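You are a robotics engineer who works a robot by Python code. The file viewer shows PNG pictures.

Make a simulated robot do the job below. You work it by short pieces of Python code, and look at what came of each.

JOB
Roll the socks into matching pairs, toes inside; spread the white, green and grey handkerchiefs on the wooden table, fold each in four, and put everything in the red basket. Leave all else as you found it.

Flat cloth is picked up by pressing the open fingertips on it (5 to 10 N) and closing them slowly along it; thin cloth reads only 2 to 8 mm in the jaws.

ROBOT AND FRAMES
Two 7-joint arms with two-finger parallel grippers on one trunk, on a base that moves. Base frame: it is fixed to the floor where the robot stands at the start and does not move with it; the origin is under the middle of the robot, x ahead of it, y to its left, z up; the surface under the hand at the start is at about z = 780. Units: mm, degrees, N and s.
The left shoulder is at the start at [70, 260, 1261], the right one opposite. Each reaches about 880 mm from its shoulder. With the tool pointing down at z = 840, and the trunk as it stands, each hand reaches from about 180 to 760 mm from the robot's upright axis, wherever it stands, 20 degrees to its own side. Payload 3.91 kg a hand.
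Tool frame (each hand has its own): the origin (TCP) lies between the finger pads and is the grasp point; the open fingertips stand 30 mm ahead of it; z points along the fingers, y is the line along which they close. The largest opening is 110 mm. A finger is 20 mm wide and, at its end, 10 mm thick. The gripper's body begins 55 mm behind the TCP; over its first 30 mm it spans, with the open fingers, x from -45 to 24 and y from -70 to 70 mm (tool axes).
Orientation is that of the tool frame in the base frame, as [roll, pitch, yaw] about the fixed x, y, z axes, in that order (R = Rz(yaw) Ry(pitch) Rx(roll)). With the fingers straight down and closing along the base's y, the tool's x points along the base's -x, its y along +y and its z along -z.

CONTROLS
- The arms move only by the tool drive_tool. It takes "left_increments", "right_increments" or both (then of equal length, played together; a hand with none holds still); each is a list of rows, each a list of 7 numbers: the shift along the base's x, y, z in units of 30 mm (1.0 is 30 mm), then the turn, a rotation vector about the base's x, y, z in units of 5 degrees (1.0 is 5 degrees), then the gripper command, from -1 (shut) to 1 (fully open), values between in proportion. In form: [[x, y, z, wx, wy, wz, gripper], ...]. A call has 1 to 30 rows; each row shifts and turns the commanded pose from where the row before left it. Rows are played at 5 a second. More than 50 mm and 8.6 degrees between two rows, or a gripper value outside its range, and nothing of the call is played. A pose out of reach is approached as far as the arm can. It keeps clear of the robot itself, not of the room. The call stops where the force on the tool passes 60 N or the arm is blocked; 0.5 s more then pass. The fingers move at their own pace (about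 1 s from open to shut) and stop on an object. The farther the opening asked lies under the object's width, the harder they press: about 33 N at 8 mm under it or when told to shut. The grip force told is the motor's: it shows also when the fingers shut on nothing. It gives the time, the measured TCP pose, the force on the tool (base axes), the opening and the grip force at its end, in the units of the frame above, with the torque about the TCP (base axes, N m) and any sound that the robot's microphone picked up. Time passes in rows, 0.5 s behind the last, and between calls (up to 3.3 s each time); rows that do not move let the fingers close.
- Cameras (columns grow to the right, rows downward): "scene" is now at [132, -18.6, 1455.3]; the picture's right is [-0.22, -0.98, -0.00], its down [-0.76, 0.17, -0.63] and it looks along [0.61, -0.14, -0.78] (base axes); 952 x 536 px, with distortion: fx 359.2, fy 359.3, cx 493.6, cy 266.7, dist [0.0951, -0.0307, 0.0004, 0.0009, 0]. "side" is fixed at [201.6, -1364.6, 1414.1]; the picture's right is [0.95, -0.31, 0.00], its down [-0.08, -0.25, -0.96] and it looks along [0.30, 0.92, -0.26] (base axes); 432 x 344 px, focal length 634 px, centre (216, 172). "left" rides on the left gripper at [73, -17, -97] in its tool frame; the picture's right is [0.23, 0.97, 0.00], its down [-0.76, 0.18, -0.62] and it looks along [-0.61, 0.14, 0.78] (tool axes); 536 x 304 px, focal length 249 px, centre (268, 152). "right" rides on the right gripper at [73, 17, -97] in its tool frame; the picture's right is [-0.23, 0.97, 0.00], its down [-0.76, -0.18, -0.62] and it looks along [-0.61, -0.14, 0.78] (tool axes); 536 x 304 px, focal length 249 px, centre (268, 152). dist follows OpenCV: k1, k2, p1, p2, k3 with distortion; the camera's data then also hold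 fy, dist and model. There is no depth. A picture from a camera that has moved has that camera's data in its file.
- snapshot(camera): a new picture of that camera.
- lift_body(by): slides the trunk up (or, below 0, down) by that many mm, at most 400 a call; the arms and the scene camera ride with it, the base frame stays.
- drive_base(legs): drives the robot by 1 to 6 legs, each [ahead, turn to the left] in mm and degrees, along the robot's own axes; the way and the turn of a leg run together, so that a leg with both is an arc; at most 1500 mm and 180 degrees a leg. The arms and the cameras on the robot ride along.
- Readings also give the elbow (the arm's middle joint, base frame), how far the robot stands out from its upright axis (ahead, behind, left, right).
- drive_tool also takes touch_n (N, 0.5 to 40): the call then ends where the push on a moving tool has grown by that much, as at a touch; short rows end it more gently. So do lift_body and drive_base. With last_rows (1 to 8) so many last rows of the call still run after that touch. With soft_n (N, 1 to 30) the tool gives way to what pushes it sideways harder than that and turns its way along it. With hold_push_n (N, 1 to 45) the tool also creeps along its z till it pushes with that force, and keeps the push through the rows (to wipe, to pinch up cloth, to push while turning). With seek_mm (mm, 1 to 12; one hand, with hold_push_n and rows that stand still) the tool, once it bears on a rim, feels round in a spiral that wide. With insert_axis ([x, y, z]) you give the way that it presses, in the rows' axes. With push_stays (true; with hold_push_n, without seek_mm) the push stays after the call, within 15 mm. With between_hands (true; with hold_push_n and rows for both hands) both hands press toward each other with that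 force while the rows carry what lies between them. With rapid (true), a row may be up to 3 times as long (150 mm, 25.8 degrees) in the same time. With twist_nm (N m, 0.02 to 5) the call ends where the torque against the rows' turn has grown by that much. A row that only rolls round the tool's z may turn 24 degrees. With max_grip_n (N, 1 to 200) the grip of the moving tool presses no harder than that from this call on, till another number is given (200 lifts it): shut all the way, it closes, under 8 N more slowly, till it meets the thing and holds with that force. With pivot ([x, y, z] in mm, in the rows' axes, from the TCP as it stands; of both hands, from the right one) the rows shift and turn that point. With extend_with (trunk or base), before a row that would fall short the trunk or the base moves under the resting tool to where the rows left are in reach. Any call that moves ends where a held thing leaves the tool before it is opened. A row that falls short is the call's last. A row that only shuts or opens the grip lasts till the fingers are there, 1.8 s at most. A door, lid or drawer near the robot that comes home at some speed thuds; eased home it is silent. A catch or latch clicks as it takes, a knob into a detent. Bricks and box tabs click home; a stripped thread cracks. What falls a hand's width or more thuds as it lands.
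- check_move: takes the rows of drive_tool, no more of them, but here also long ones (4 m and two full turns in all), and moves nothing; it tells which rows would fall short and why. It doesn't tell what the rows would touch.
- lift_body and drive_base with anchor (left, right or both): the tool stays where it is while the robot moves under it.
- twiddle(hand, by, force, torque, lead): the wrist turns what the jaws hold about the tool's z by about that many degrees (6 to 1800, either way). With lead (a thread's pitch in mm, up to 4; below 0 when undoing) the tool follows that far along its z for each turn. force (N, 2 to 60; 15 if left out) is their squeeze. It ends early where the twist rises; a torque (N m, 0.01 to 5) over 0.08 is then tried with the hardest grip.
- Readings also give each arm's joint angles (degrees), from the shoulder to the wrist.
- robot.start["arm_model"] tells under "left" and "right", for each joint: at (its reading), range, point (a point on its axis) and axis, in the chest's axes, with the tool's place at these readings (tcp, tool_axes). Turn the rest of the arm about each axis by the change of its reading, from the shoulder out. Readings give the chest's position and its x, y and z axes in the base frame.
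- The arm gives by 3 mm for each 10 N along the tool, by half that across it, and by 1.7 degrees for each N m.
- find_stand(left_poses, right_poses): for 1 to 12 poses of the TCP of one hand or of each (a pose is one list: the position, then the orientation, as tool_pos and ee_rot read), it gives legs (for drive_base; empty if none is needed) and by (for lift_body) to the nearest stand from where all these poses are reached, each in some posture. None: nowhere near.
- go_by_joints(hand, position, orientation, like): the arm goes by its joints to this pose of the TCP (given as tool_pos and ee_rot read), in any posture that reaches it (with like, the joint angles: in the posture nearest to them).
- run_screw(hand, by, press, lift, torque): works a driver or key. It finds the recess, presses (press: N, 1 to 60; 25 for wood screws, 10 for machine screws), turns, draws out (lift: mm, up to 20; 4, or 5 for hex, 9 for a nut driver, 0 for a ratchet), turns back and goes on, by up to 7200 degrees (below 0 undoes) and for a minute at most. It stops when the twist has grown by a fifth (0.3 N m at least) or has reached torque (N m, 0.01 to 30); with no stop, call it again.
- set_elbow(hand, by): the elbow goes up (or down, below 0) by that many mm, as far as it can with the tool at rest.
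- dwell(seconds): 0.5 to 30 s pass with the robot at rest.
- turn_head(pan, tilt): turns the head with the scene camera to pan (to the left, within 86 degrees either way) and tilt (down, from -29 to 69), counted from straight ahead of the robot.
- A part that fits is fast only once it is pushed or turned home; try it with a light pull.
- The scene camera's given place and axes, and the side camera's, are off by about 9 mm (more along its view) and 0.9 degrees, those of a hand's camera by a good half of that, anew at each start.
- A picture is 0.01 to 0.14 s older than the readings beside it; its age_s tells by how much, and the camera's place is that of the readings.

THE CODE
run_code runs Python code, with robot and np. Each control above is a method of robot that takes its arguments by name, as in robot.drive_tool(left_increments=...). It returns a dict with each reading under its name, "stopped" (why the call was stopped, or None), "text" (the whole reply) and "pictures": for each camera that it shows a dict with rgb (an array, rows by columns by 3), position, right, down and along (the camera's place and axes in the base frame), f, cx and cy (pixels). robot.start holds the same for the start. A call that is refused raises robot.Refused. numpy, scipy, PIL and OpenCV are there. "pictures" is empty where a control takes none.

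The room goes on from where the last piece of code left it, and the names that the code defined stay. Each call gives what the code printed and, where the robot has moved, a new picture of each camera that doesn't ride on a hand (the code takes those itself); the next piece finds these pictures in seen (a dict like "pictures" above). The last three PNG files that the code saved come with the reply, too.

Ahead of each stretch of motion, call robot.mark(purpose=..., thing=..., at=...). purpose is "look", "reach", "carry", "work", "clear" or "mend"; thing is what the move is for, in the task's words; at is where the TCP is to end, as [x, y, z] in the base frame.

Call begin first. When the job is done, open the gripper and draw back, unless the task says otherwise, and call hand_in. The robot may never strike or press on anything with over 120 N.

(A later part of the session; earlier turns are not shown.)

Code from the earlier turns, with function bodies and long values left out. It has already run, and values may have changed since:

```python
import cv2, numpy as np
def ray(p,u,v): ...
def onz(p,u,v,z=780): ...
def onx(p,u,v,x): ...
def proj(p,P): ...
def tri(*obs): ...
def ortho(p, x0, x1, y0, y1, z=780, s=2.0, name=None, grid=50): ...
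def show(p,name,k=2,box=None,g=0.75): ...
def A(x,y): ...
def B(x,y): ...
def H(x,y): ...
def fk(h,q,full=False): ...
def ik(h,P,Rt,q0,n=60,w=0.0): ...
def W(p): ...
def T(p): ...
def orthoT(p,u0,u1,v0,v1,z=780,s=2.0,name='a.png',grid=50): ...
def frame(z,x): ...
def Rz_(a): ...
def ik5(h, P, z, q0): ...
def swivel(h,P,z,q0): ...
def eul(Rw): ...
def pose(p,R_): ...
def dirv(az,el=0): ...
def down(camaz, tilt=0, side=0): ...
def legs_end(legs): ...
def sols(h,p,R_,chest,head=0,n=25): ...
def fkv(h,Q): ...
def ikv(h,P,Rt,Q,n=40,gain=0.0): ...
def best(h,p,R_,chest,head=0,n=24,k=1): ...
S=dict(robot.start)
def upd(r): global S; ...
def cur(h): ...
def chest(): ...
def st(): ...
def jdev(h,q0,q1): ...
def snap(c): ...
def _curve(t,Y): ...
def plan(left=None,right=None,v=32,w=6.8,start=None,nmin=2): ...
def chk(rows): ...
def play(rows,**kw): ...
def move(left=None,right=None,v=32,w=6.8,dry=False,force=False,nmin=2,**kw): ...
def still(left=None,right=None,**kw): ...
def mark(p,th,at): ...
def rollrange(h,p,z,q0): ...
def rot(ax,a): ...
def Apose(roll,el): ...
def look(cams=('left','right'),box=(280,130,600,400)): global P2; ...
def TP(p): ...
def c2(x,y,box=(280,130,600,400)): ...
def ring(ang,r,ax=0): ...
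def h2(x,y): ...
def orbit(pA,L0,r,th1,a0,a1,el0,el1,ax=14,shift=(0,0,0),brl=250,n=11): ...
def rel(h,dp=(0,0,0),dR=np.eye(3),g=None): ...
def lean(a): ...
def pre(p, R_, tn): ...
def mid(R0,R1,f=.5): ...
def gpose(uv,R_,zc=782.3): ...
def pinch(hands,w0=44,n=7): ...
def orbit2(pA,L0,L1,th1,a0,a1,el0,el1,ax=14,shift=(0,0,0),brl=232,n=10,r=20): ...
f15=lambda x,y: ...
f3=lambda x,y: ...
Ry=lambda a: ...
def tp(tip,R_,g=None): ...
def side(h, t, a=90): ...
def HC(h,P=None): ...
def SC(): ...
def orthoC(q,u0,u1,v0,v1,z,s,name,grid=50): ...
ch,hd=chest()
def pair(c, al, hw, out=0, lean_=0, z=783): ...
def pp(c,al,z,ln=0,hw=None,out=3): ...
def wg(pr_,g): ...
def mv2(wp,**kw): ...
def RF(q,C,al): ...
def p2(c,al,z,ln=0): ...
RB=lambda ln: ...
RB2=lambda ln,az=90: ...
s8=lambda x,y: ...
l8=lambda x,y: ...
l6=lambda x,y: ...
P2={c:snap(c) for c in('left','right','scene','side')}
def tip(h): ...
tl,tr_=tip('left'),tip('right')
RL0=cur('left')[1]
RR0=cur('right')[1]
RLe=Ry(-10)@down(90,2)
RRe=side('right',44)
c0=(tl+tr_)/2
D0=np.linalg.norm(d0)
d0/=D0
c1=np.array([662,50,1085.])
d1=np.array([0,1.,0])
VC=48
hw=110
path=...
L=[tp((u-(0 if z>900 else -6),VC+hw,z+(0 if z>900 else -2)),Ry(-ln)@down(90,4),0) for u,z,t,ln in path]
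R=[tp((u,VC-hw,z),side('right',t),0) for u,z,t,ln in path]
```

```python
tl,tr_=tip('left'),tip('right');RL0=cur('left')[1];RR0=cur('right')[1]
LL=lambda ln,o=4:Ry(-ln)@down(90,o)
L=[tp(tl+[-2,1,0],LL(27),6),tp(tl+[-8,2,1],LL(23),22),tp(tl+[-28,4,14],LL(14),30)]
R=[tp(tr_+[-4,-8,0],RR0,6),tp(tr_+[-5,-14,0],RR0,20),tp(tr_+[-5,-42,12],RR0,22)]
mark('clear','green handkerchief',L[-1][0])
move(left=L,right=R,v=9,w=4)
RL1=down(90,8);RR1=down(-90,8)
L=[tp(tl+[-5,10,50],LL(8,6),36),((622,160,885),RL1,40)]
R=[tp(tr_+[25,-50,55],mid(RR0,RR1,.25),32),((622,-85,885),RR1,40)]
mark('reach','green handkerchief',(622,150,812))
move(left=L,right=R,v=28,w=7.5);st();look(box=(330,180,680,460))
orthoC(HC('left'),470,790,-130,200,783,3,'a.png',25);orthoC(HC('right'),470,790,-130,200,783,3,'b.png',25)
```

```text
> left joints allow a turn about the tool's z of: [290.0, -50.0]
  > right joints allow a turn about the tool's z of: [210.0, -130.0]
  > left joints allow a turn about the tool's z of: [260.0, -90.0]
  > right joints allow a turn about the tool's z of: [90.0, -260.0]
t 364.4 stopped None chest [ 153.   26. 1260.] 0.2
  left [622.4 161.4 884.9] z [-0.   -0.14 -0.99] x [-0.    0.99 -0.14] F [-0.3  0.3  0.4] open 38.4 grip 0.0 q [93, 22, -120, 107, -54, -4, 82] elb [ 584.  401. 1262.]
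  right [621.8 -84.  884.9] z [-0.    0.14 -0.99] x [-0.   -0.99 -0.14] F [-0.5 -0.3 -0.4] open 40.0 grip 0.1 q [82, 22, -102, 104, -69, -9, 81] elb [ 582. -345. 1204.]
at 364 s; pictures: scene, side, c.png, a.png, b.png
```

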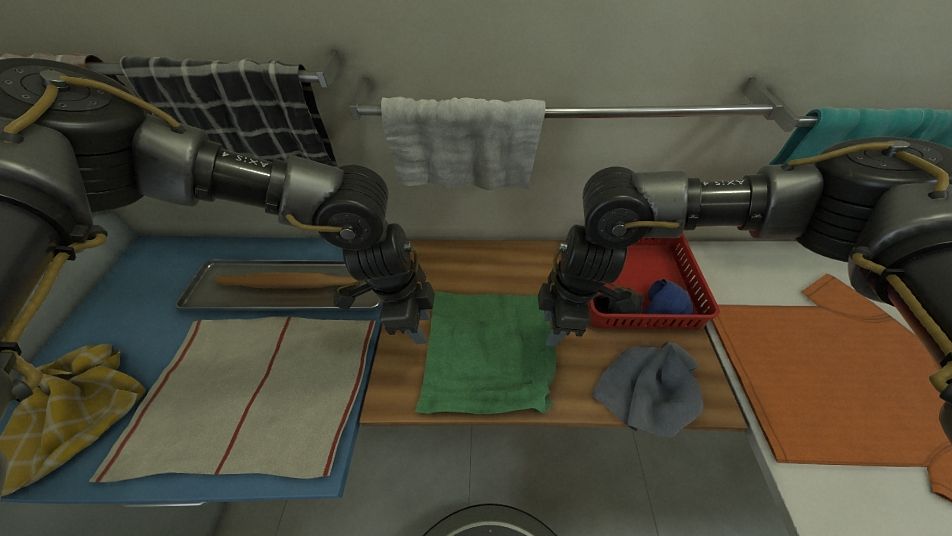

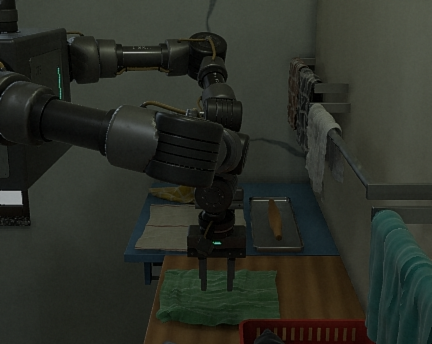

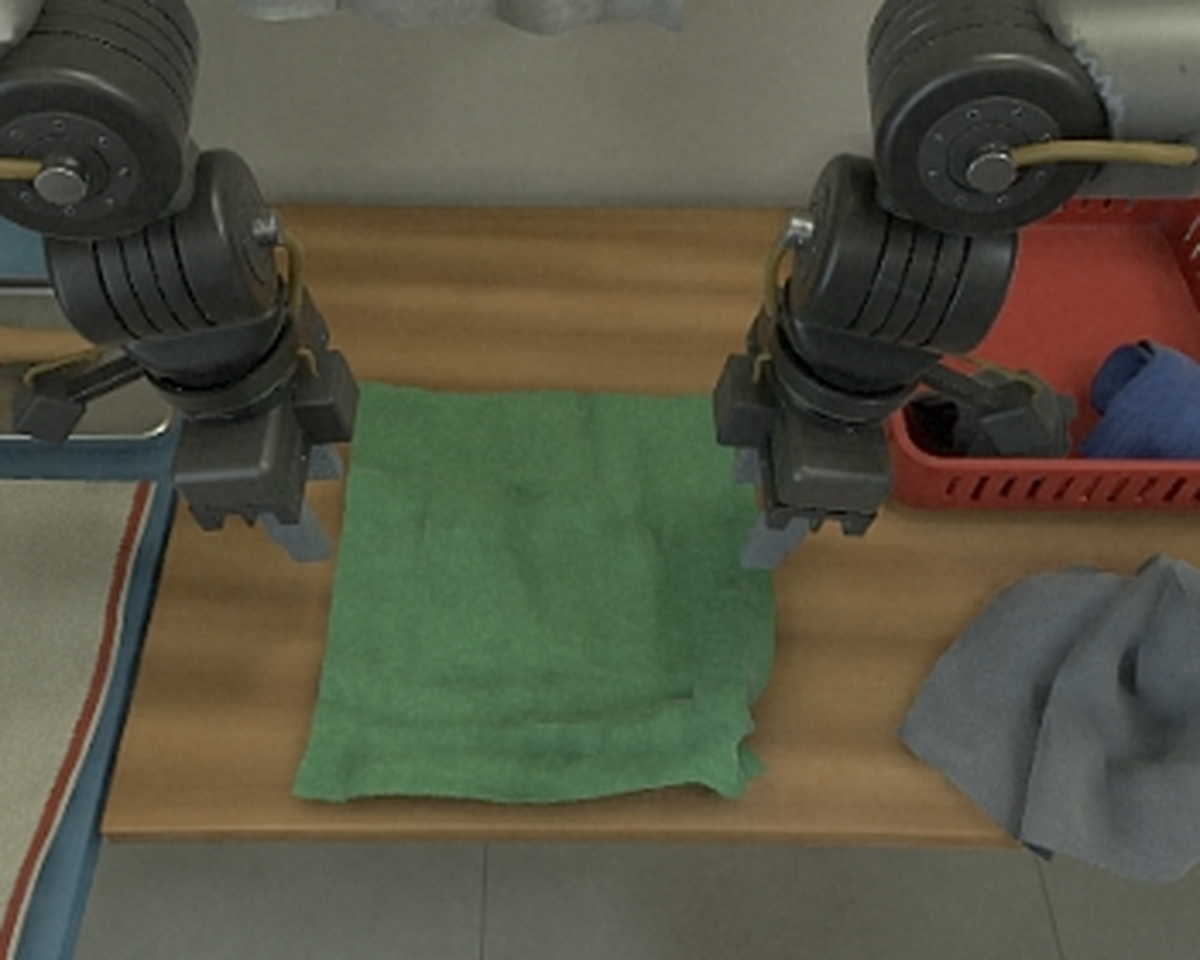

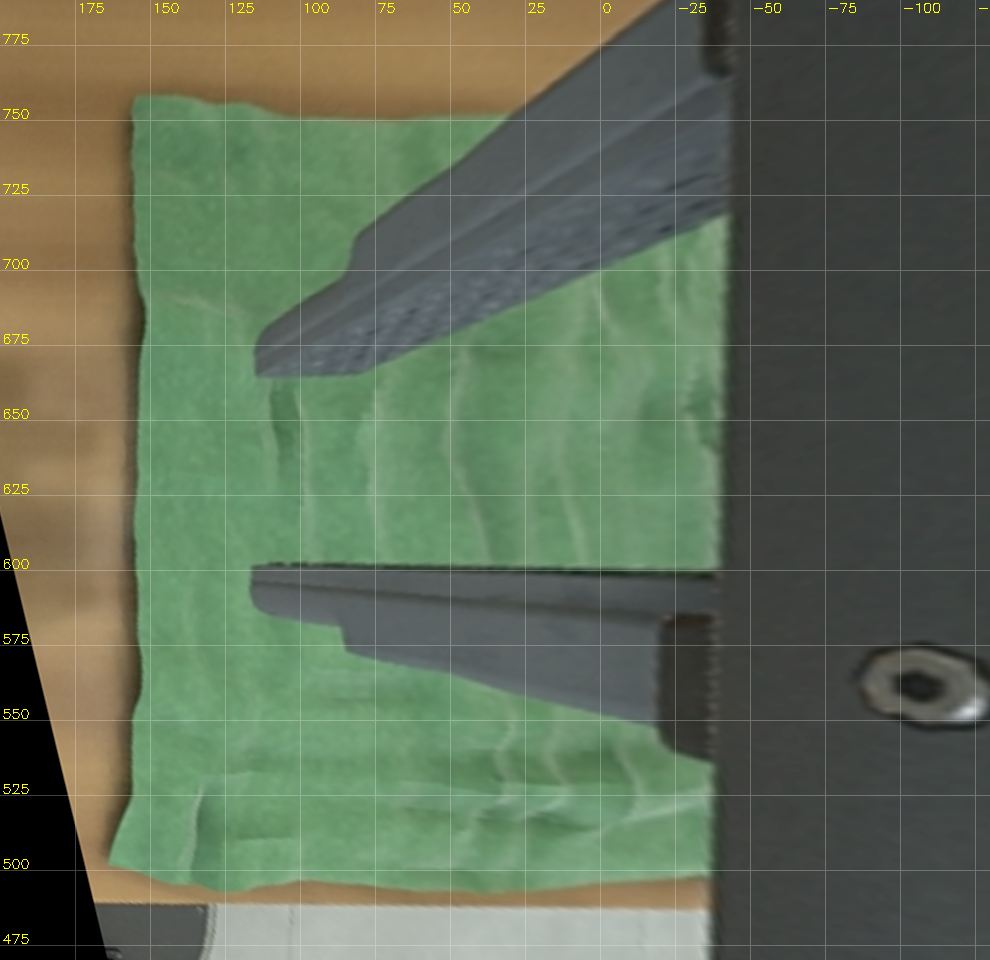

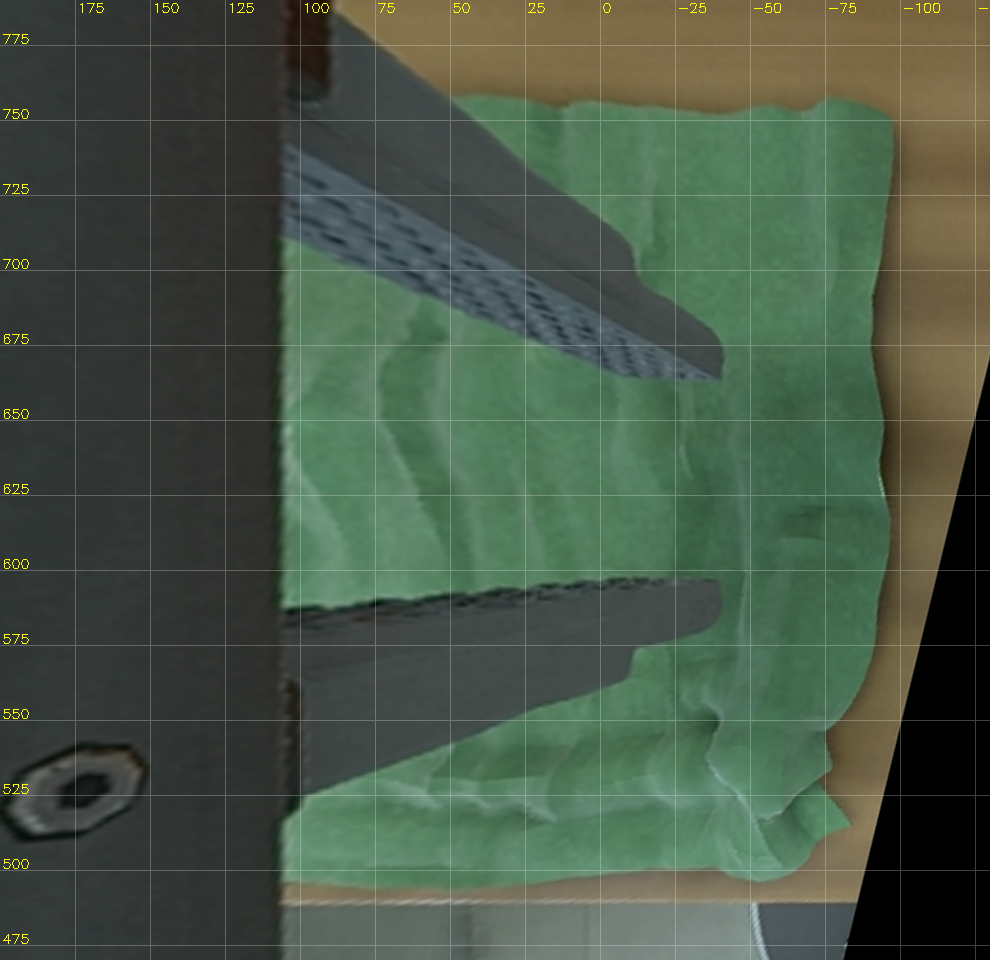

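```python
def arc(a,th,c=np.array([153,26,1259.]),h0=0):
    t=np.radians(th);d=np.array([a*np.sin(t)/t,a*(1-np.cos(t))/t,0]) if th else np.array([a,0,0]);return c+Rz_(h0)@d
VB=-272
for a in (0,50,100):
  for th in (-18,-22,-26,-30):
    c=arc(a,th);o=[]
    for u,ln,z in ((878,32,925),(830,24,850),(782,16,797)):
        A,B=pair((u,VB),0,45,10,ln,z);o+=[best('left',A[0],A[1],c,th,n=12)[0],best('right',B[0],B[1],c,th,n=12)[0]]
    print(a,th,c.round(),o)
print([l_ for l_ in S['text'].split('\n') if 'stands' in l_])
```

```text
0 -18 [ 153.   26. 1259.] [11, 30, 11, 31, 9, 31]
0 -22 [ 153.   26. 1259.] [19, 20, 17, 21, 16, 21]
0 -26 [ 153.   26. 1259.] [25, 7, 24, 9, 22, 11]
0 -30 [ 153.   26. 1259.] [26, -99, 26, -99, 27, -99]
50 -18 [ 202.   18. 1259.] [16, 39, 15, 37, 13, 35]
50 -22 [ 202.   17. 1259.] [20, 33, 21, 34, 20, 34]
50 -26 [ 201.   15. 1259.] [22, 25, 24, 26, 25, 26]
50 -30 [ 201.   13. 1259.] [23, 16, 24, 16, 26, 16]
100 -18 [ 251.   10. 1259.] [16, 39, 16, 37, 14, 35]
100 -22 [ 251.    7. 1259.] [20, 38, 20, 37, 20, 34]
100 -26 [ 250.    4. 1259.] [21, 34, 22, 34, 24, 34]
100 -30 [ 248.    0. 1259.] [20, 27, 22, 28, 24, 28]
['stands out: [540.0, 280.0, 450.0, 440.0]']
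at 364 s; pictures: none, as the robot has not moved
```

```python
def pinch2(al_,cl,cr,out,zc=782.3,w0=40,n=7,thing='green handkerchief'):
    A=Rz_(al_)@down(90,out);B=Rz_(al_)@down(-90,out);gl=gpose(cl,A,zc);gr=gpose(cr,B,zc)
    mark('reach',thing,gl)
    move(left=[(gl+[0,0,14],A,w0),(gl+[0,0,0.3],A,w0)],right=[(gr+[0,0,14],B,w0),(gr+[0,0,0.3],B,w0)],v=22)
    mark('work',thing,gl)
    pinch(['left','right'],w0=w0,n=n);st()
pinch2(0,(627,139),(624,-79),3)
AL=-38;n=dirv(AL);e=Rz_(AL)@np.array([0,1.,0]);C=np.array([624,20,0.]);hw1=110
wp=[pp((625.5,30),0,817),pp((630,27),-6,880,2),pp((652,5),-24,918,8),pp(C+70*n,AL,922,14)]
mark('work','green handkerchief',wp[-1][0][0])
mv2(wp,v=22);st();look(box=(330,180,680,460))
```

```text
> left joints allow a turn about the tool's z of: [260.0, -100.0]
  > right joints allow a turn about the tool's z of: [100.0, -260.0]
  > left joints allow a turn about the tool's z of: [260.0, -100.0]
  > right joints allow a turn about the tool's z of: [100.0, -260.0]
t 374.4 stopped None chest [ 151.   26. 1260.] 0.2
  left [626.3 139.5 811.9] z [ 0.   -0.05 -1.  ] x [-0.    1.   -0.05] F [0.7 0.6 5. ] open 2.2 grip 6.3 q [84, 13, -122, 94, -55, -8, 80] elb [ 592.  345. 1206.]
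  right [623.5 -80.  811.4] z [ 0.    0.05 -1.  ] x [-0.   -1.   -0.05] F [-2.1 -0.4  7.4] open 1.9 grip 32.8 q [76, 16, -106, 93, -68, -14, 76] elb [ 581. -307. 1159.]
  > left joints allow a turn about the tool's z of: [220.0, -150.0]
  > right joints allow a turn about the tool's z of: [20.0, -320.0]
t 377.2 stopped None chest [ 153.   26. 1261.] 0.2
  left [742.9  69.1 948.3] z [ 0.15 -0.19 -0.97] x [ 0.62  0.78 -0.06] F [-0.3  0.1  0.1] open 2.2 grip 6.7 q [99, 7, -119, 84, -50, 5, 41] elb [ 598.  309. 1304.]
  right [ 605.5 -107.2  947.7] z [ 0.23 -0.11 -0.97] x [-0.6  -0.8  -0.05] F [-0.5  0.1  0.1] open 1.9 grip 33.3 q [102, 10, -119, 120, -71, -14, 145] elb [ 596. -274. 1322.]
at 377 s; pictures: scene, side, a.png, b.png, c.png
```

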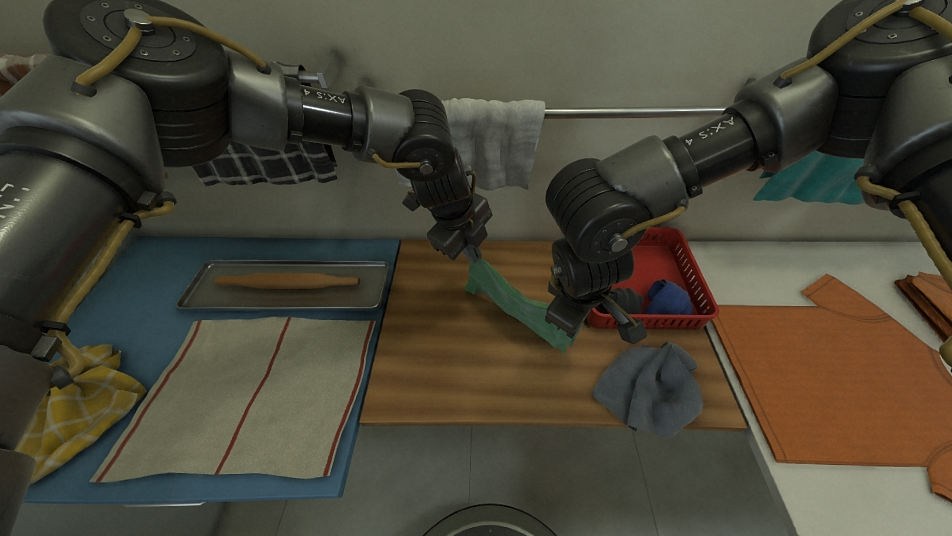

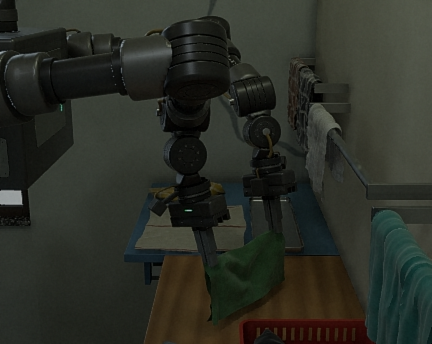

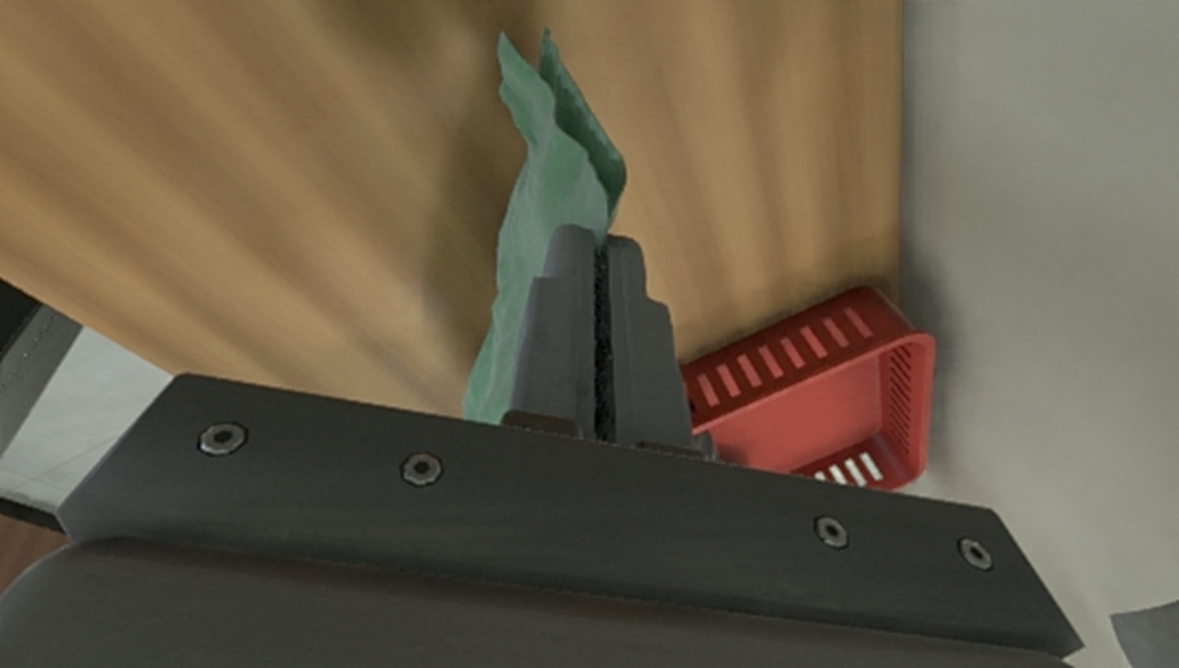

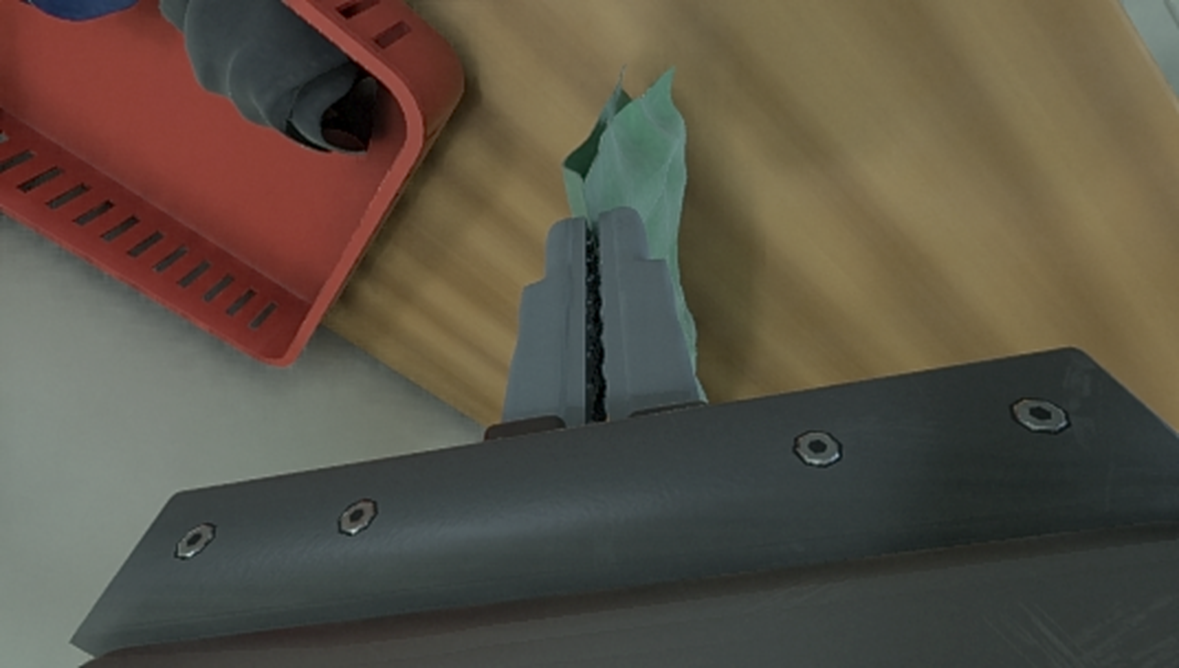

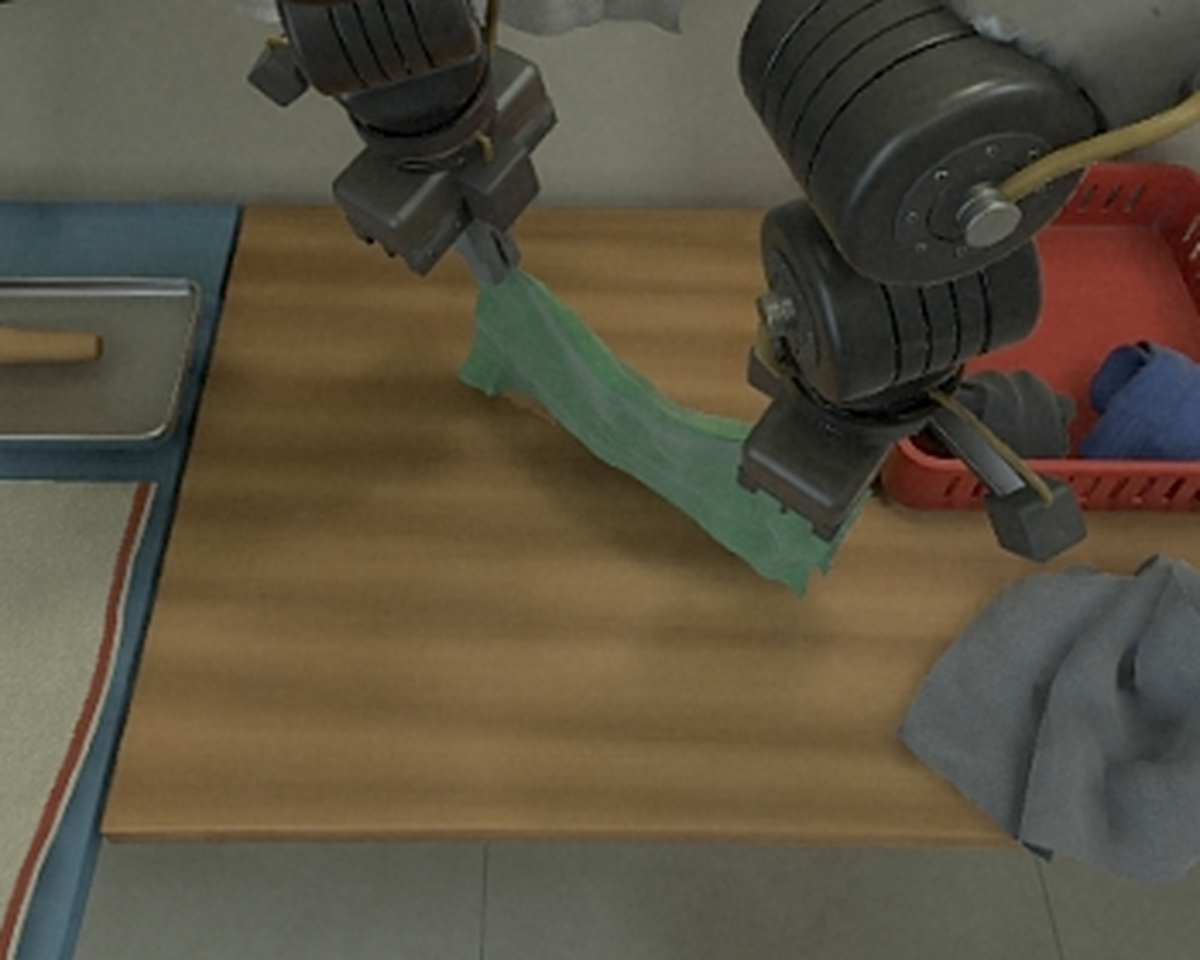

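```python
hw1=114.5
wp=[pp(C+58*n,AL,898,13),pp(C+25*n,AL,870,11),pp(C-22*n,AL,826,9),pp(C-54*n,AL,793,7)]
mark('work','green handkerchief',wp[-1][0][0])
mv2(wp,v=16);st()
wp=[wg(pp(C-58*n,AL,793,7),12),wg(pp(C-66*n,AL,795,6),28),wg(pp(C-80*n,AL,812,3),34)]
mark('clear','green handkerchief',wp[-1][0][0])
mv2(wp,v=8)
wp=[wg(pp(C-70*n,AL+8,845,1,110,4),38),wg(pp(C-30*n,AL+48,865,0,85,9),40),wg(pp(C,AL+90,858,0,56,12),40)]
mark('reach','green handkerchief',wp[-1][0][0])
mv2(wp,v=28);st();look(box=(330,180,680,460))
l,r=RF(HC('left'),C,AL),RF(HC('right'),C,AL)
orthoC(l,-100,100,-160,160,786,3.2,'a.png',25);orthoC(r,-100,100,-160,160,786,3.2,'b.png',25)
```

```text
> left joints allow a turn about the tool's z of: [220.0, -140.0]
  > right joints allow a turn about the tool's z of: [20.0, -330.0]
t 380.8 stopped None chest [ 153.   26. 1260.] 0.2
  left [650.3 147.9 822.1] z [ 0.06 -0.12 -0.99] x [ 0.62  0.78 -0.05] F [-0.2 -0.2  0.4] open 2.2 grip 6.1 q [86, 16, -123, 95, -49, -9, 39] elb [ 590.  368. 1218.]
  right [506.6 -36.5 823.3] z [ 0.13 -0.03 -0.99] x [-0.61 -0.79 -0.06] F [-0.1  0.1  0. ] open 1.9 grip 33.2 q [83, -2, -124, 116, -67, -26, 154] elb [ 596. -196. 1198.]
  > left joints allow a turn about the tool's z of: [220.0, -140.0]
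  > right joints allow a turn about the tool's z of: [10.0, -330.0]
  > left joints allow a turn about the tool's z of: [340.0, -20.0]
  > right joints allow a turn about the tool's z of: [160.0, -210.0]
t 385.8 stopped None chest [ 153.   26. 1259.] 0.2
  left [574.9  58.  887. ] z [ 0.17 -0.12 -0.98] x [-0.77  0.6  -0.21] F [-0.2 -0.3  0.2] open 40.6 grip 0.0 q [86, 6, -110, 112, -68, -22, 156] elb [ 599.  302. 1224.]
  right [673.3 -18.2 887.1] z [-0.16  0.13 -0.98] x [ 0.77 -0.61 -0.21] F [-0.1 -0.  -0.6] open 40.9 grip 0.1 q [95, 3, -126, 81, -50, 20, 30] elb [ 603. -227. 1273.]
at 386 s; pictures: scene, side, c.png, a.png, b.png
```

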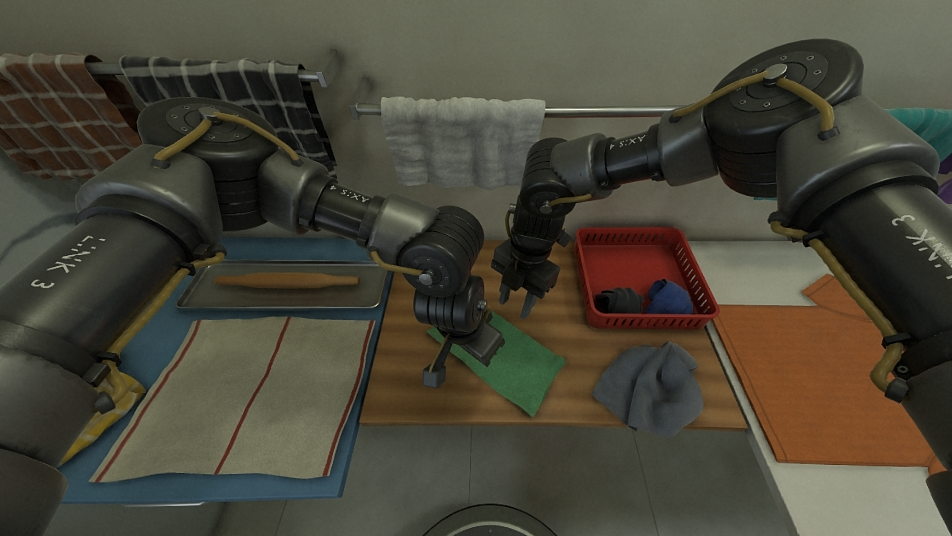

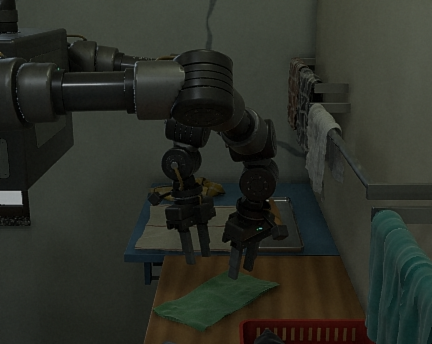

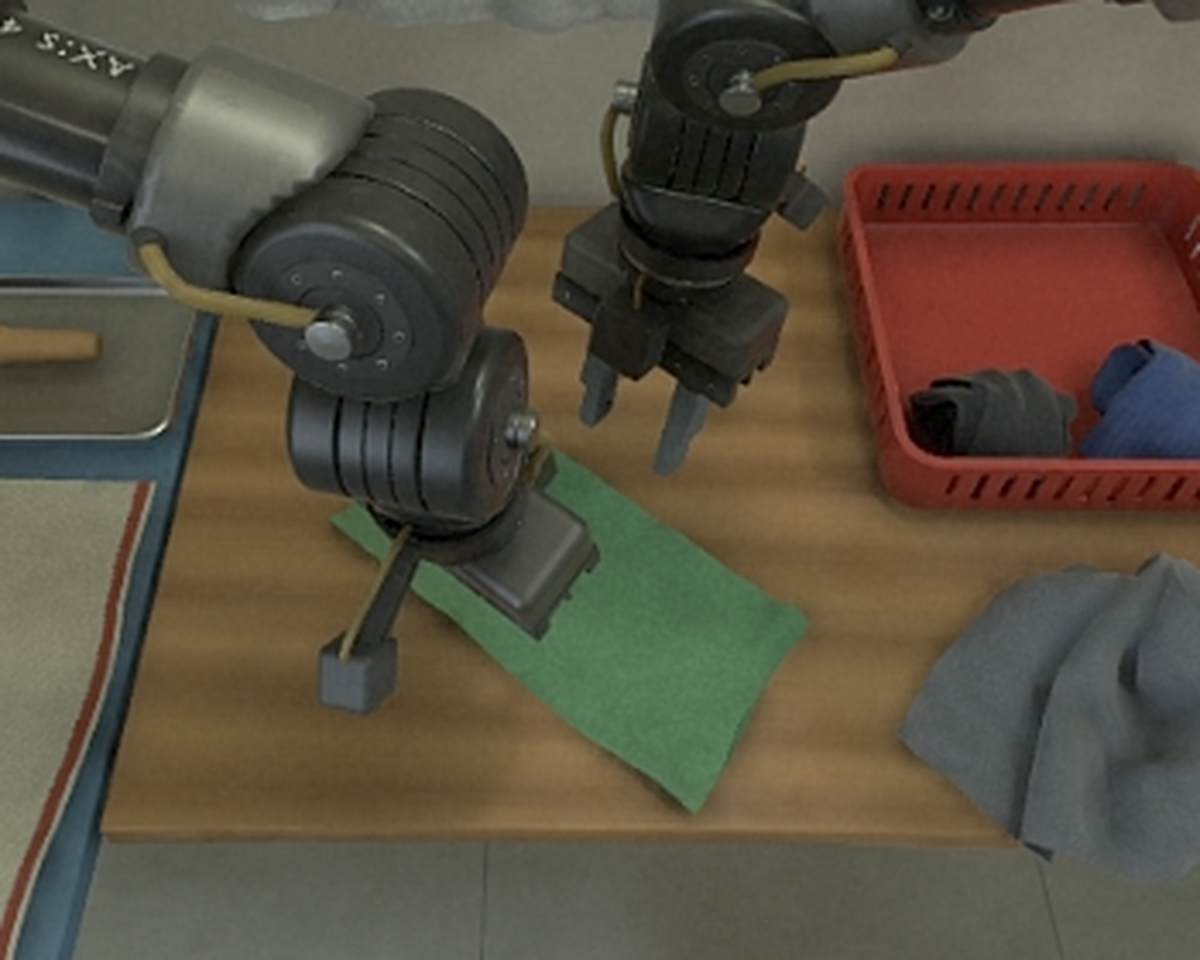

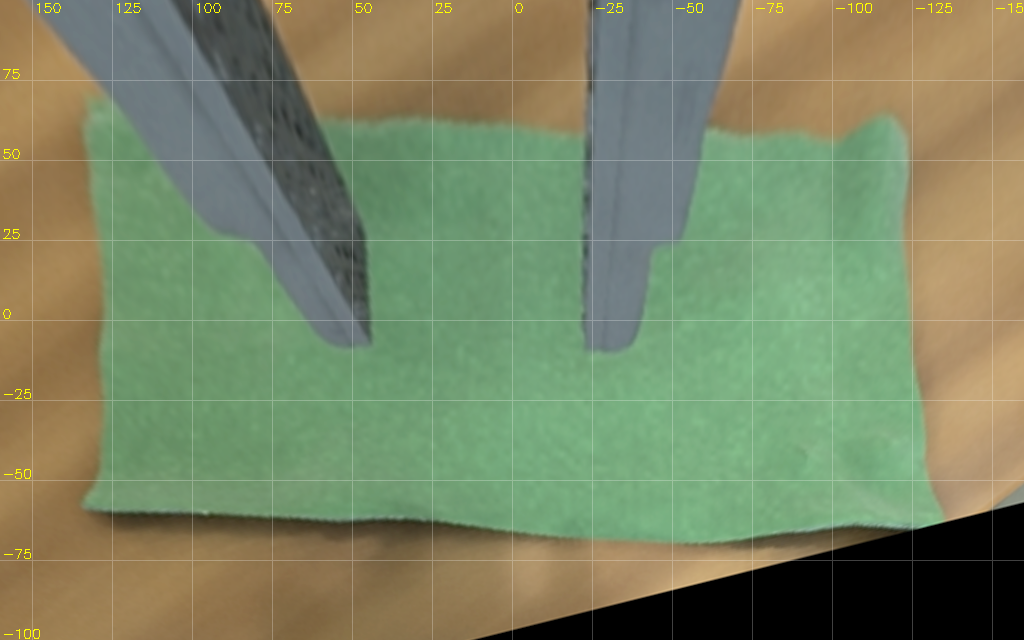

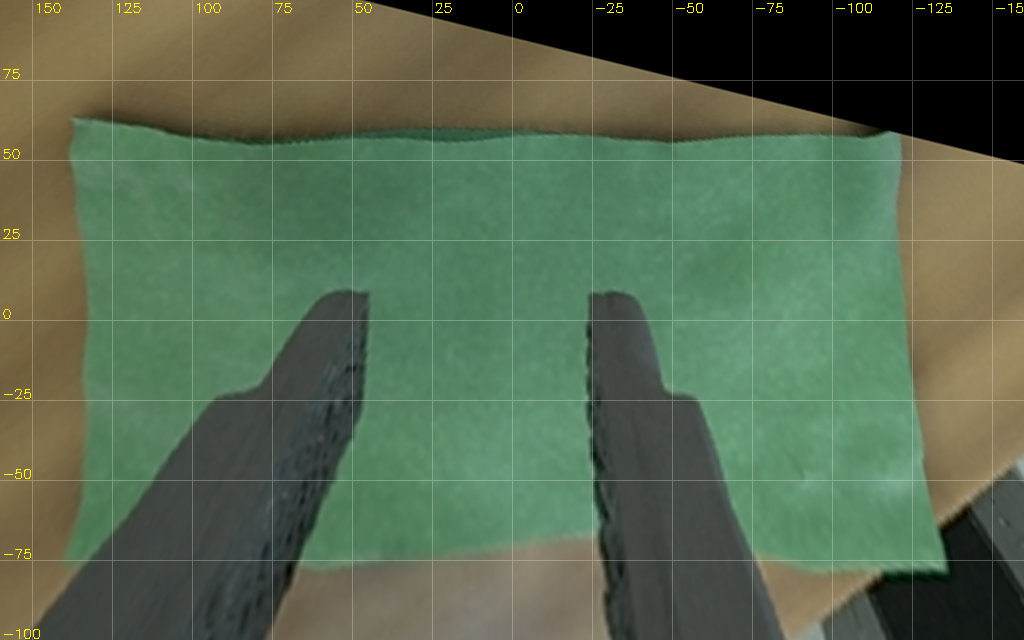

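```python
cl=C-48*n+8*e;cr=C+41*n+10*e
pinch2(AL+90,cl,cr,10,785,40,8)
hw2=44
TN=-22.5;chs=chest()[0]
def pre2(pr_,tn):return tuple((*pre(x[0],x[1],tn),x[2]) for x in pr_)
cm=(cl+cr)/2
fin=pre2(p2((695,-232),0,990,16),TN)
wp=[p2(cm,AL+90,820),p2(cm+[8,-2,0],AL+88,890,2),p2((680,8),36,955,9),fin]
mark('carry','green handkerchief',p2((782,VB),0,797,16)[0][0])
mv2(wp,v=24);st();look(box=(380,160,680,400))
```

```text
> left joints allow a turn about the tool's z of: [330.0, -30.0]
  > right joints allow a turn about the tool's z of: [170.0, -210.0]
  > left joints allow a turn about the tool's z of: [330.0, -30.0]
  > right joints allow a turn about the tool's z of: [170.0, -210.0]
t 394.9 stopped None chest [ 151.   26. 1260.] 0.2
  left [587.3  58.8 812.8] z [ 0.14 -0.11 -0.98] x [-0.77  0.61 -0.18] F [0.7 1.1 7.7] open 3.7 grip 7.1 q [78, 6, -114, 100, -60, -24, 142] elb [ 590.  301. 1171.]
  right [6.653e+02 1.000e-01 8.128e+02] z [-0.14  0.1  -0.99] x [ 0.77 -0.61 -0.17] F [-1.  -1.   8.8] open 3.4 grip 9.7 q [85, -2, -126, 71, -50, 15, 26] elb [ 597. -195. 1208.]
  > left joints allow a turn about the tool's z of: [300.0, -70.0]
  > right joints allow a turn about the tool's z of: [130.0, -240.0]
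t 397.8 stopped None chest [ 153.   26. 1259.] 0.2
  left [ 726.5   38.3 1015. ] z [ 0.32 -0.06 -0.95] x [-0.34  0.93 -0.17] F [-0.3 -0.4  0. ] open 3.7 grip 6.5 q [104, 2, -111, 91, -66, -5, 110] elb [ 591.  270. 1342.]
  right [ 763.8  -53.2 1015.2] z [ 0.19  0.27 -0.95] x [ 0.43 -0.89 -0.17] F [-0.9 -0.1 -0.8] open 3.4 grip 8.5 q [103, 17, -113, 88, -53, 8, 50] elb [ 587. -315. 1331.]
at 398 s; pictures: scene, side, a.png, b.png, c.png
```

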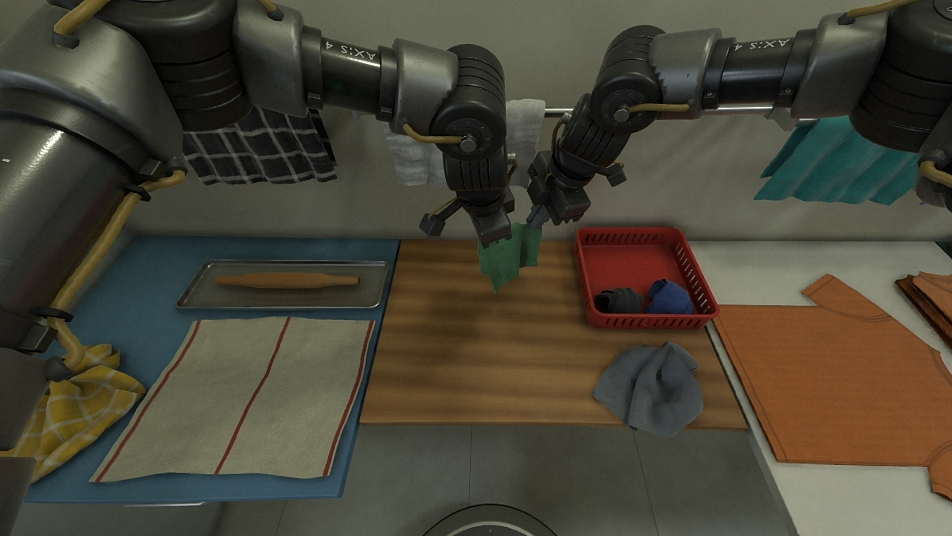

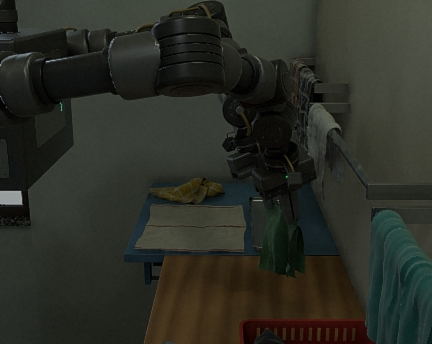

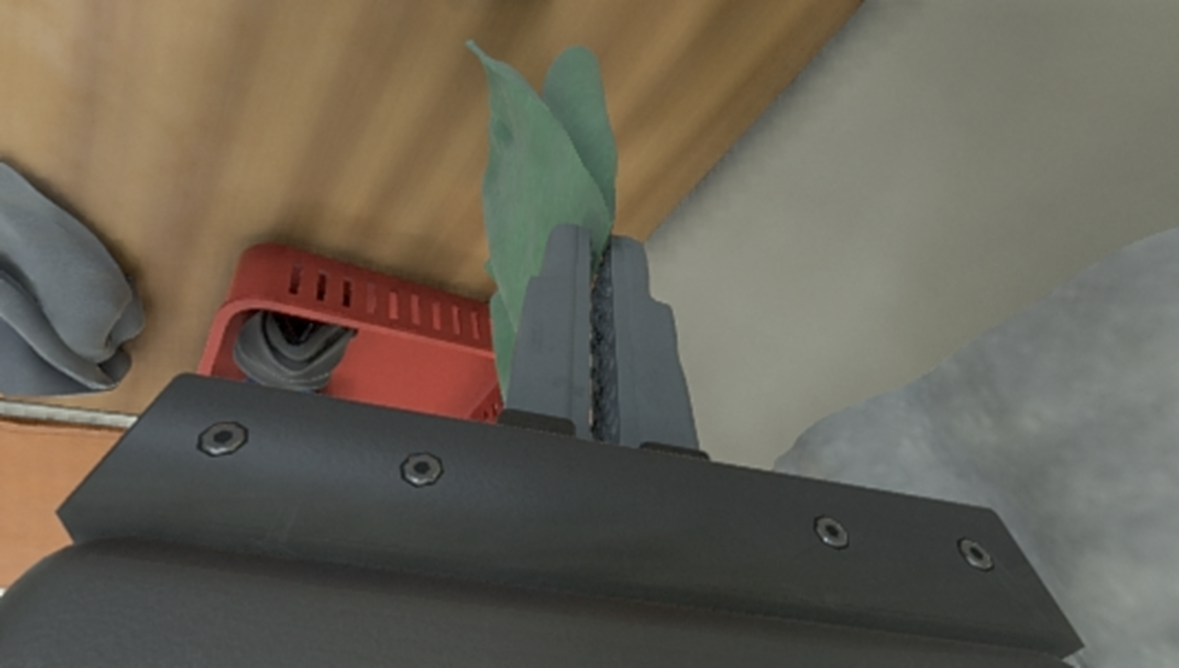

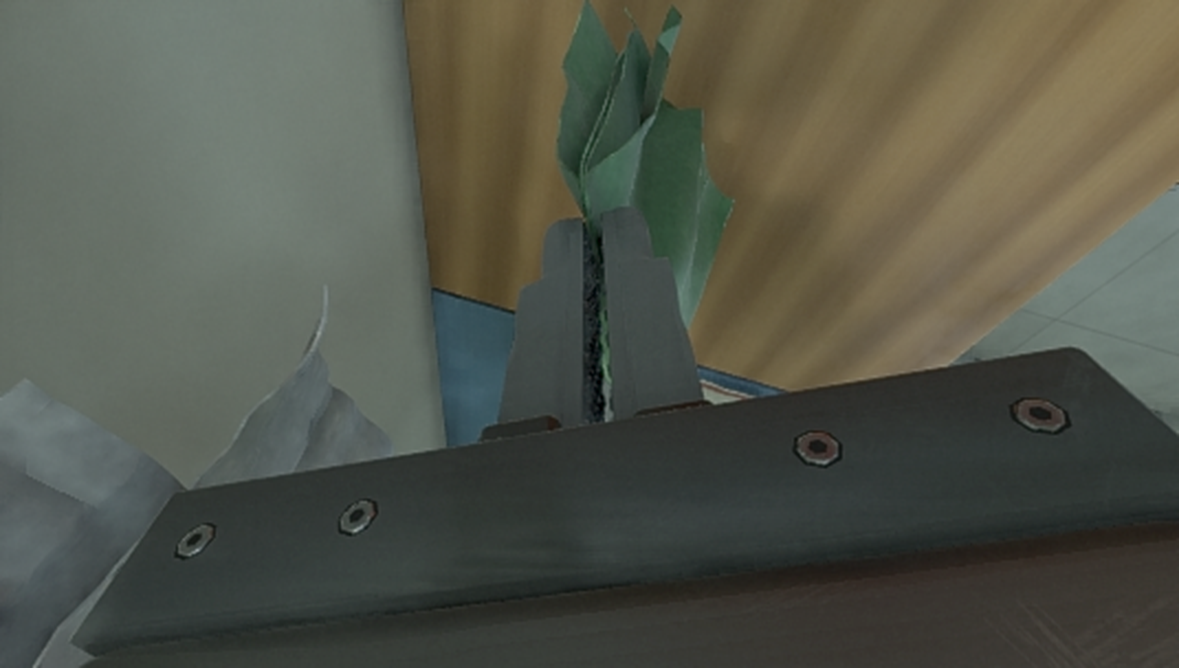

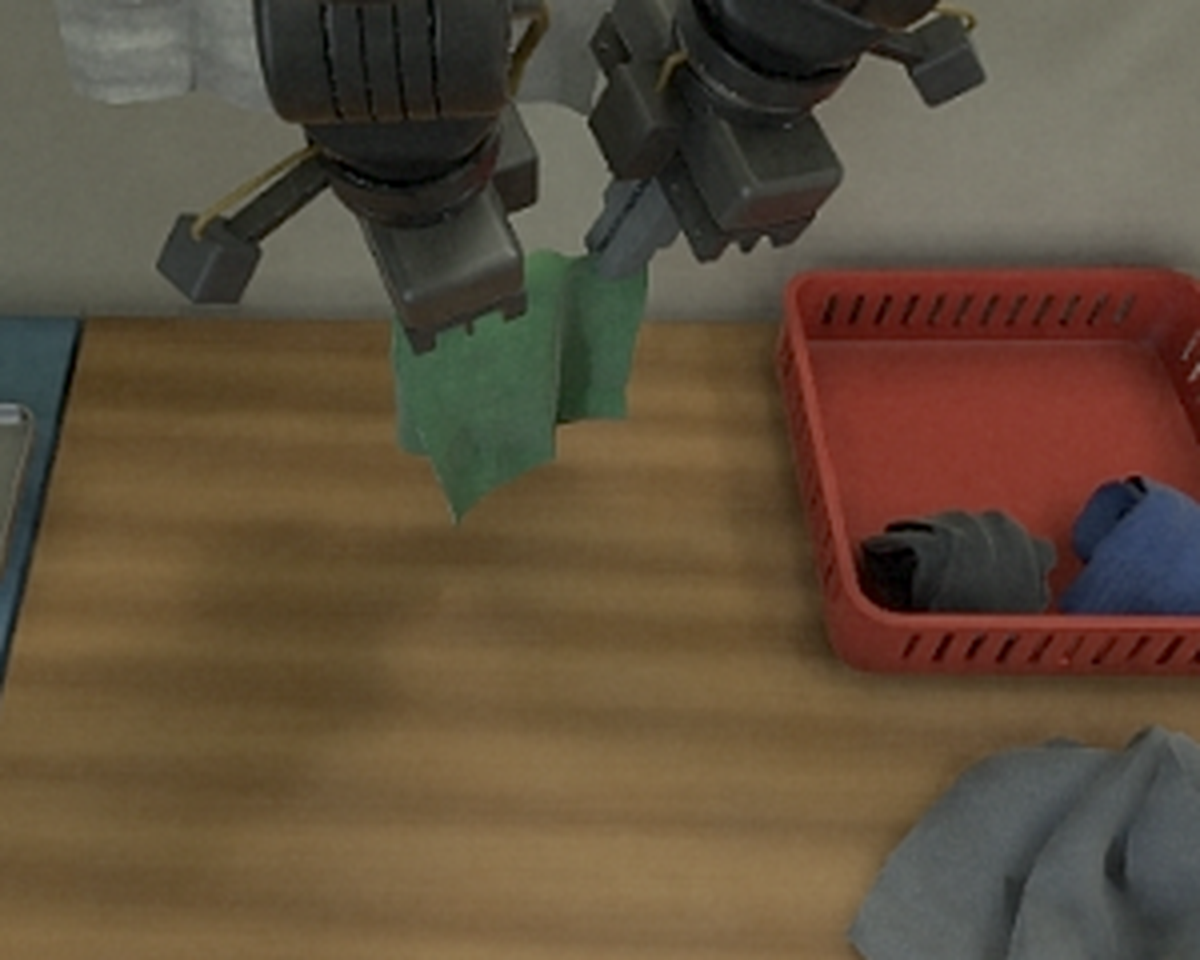

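```python
upd(robot.drive_base(legs=[[0,TN]]));st()
ch,hd=chest();hw2=47.5
wp=[p2((790,-258),0,978,26),p2((868,VB),0,935,33)]
mv2(wp,v=24);st();look(box=(400,130,680,370))
```

```text
t 401.8 stopped None chest [ 153.   26. 1259.] -22.3
  left [ 687.8 -182.4 1014.9] z [ 0.28 -0.17 -0.95] x [ 0.04  0.99 -0.17] F [-0.2 -0.1  0.2] open 3.7 grip 6.0 q [104, 1, -111, 90, -66, -4, 110] elb [ 651.   81. 1342.]
  right [ 687.3 -280.9 1014.8] z [ 0.27  0.18 -0.94] x [ 0.06 -0.98 -0.17] F [-0.7  0.3 -0.4] open 3.4 grip 8.7 q [103, 17, -113, 88, -53, 8, 50] elb [ 424. -455. 1330.]
  > left joints allow a turn about the tool's z of: [270.0, -250.0]
  > right joints allow a turn about the tool's z of: [300.0, -220.0]
t 403.9 stopped None chest [ 153.   26. 1262.] -22.3
  left [ 851.9 -220.6  960.7] z [ 0.54 -0.17 -0.83] x [ 0.1   0.98 -0.14] F [-0.2 -3.2 -0.1] open 3.7 grip 5.5 q [93, -7, -122, 51, -52, -10, 82] elb [ 633.   31. 1264.]
  right [ 852.3 -323.8  960.2] z [ 0.54  0.18 -0.82] x [ 0.1  -0.98 -0.15] F [-0.6  3.7 -0.7] open 3.4 grip 8.2 q [88, 2, -117, 39, -35, 16, 27] elb [ 474. -370. 1237.]
at 404 s; pictures: scene, side, a.png, b.png, c.png
```

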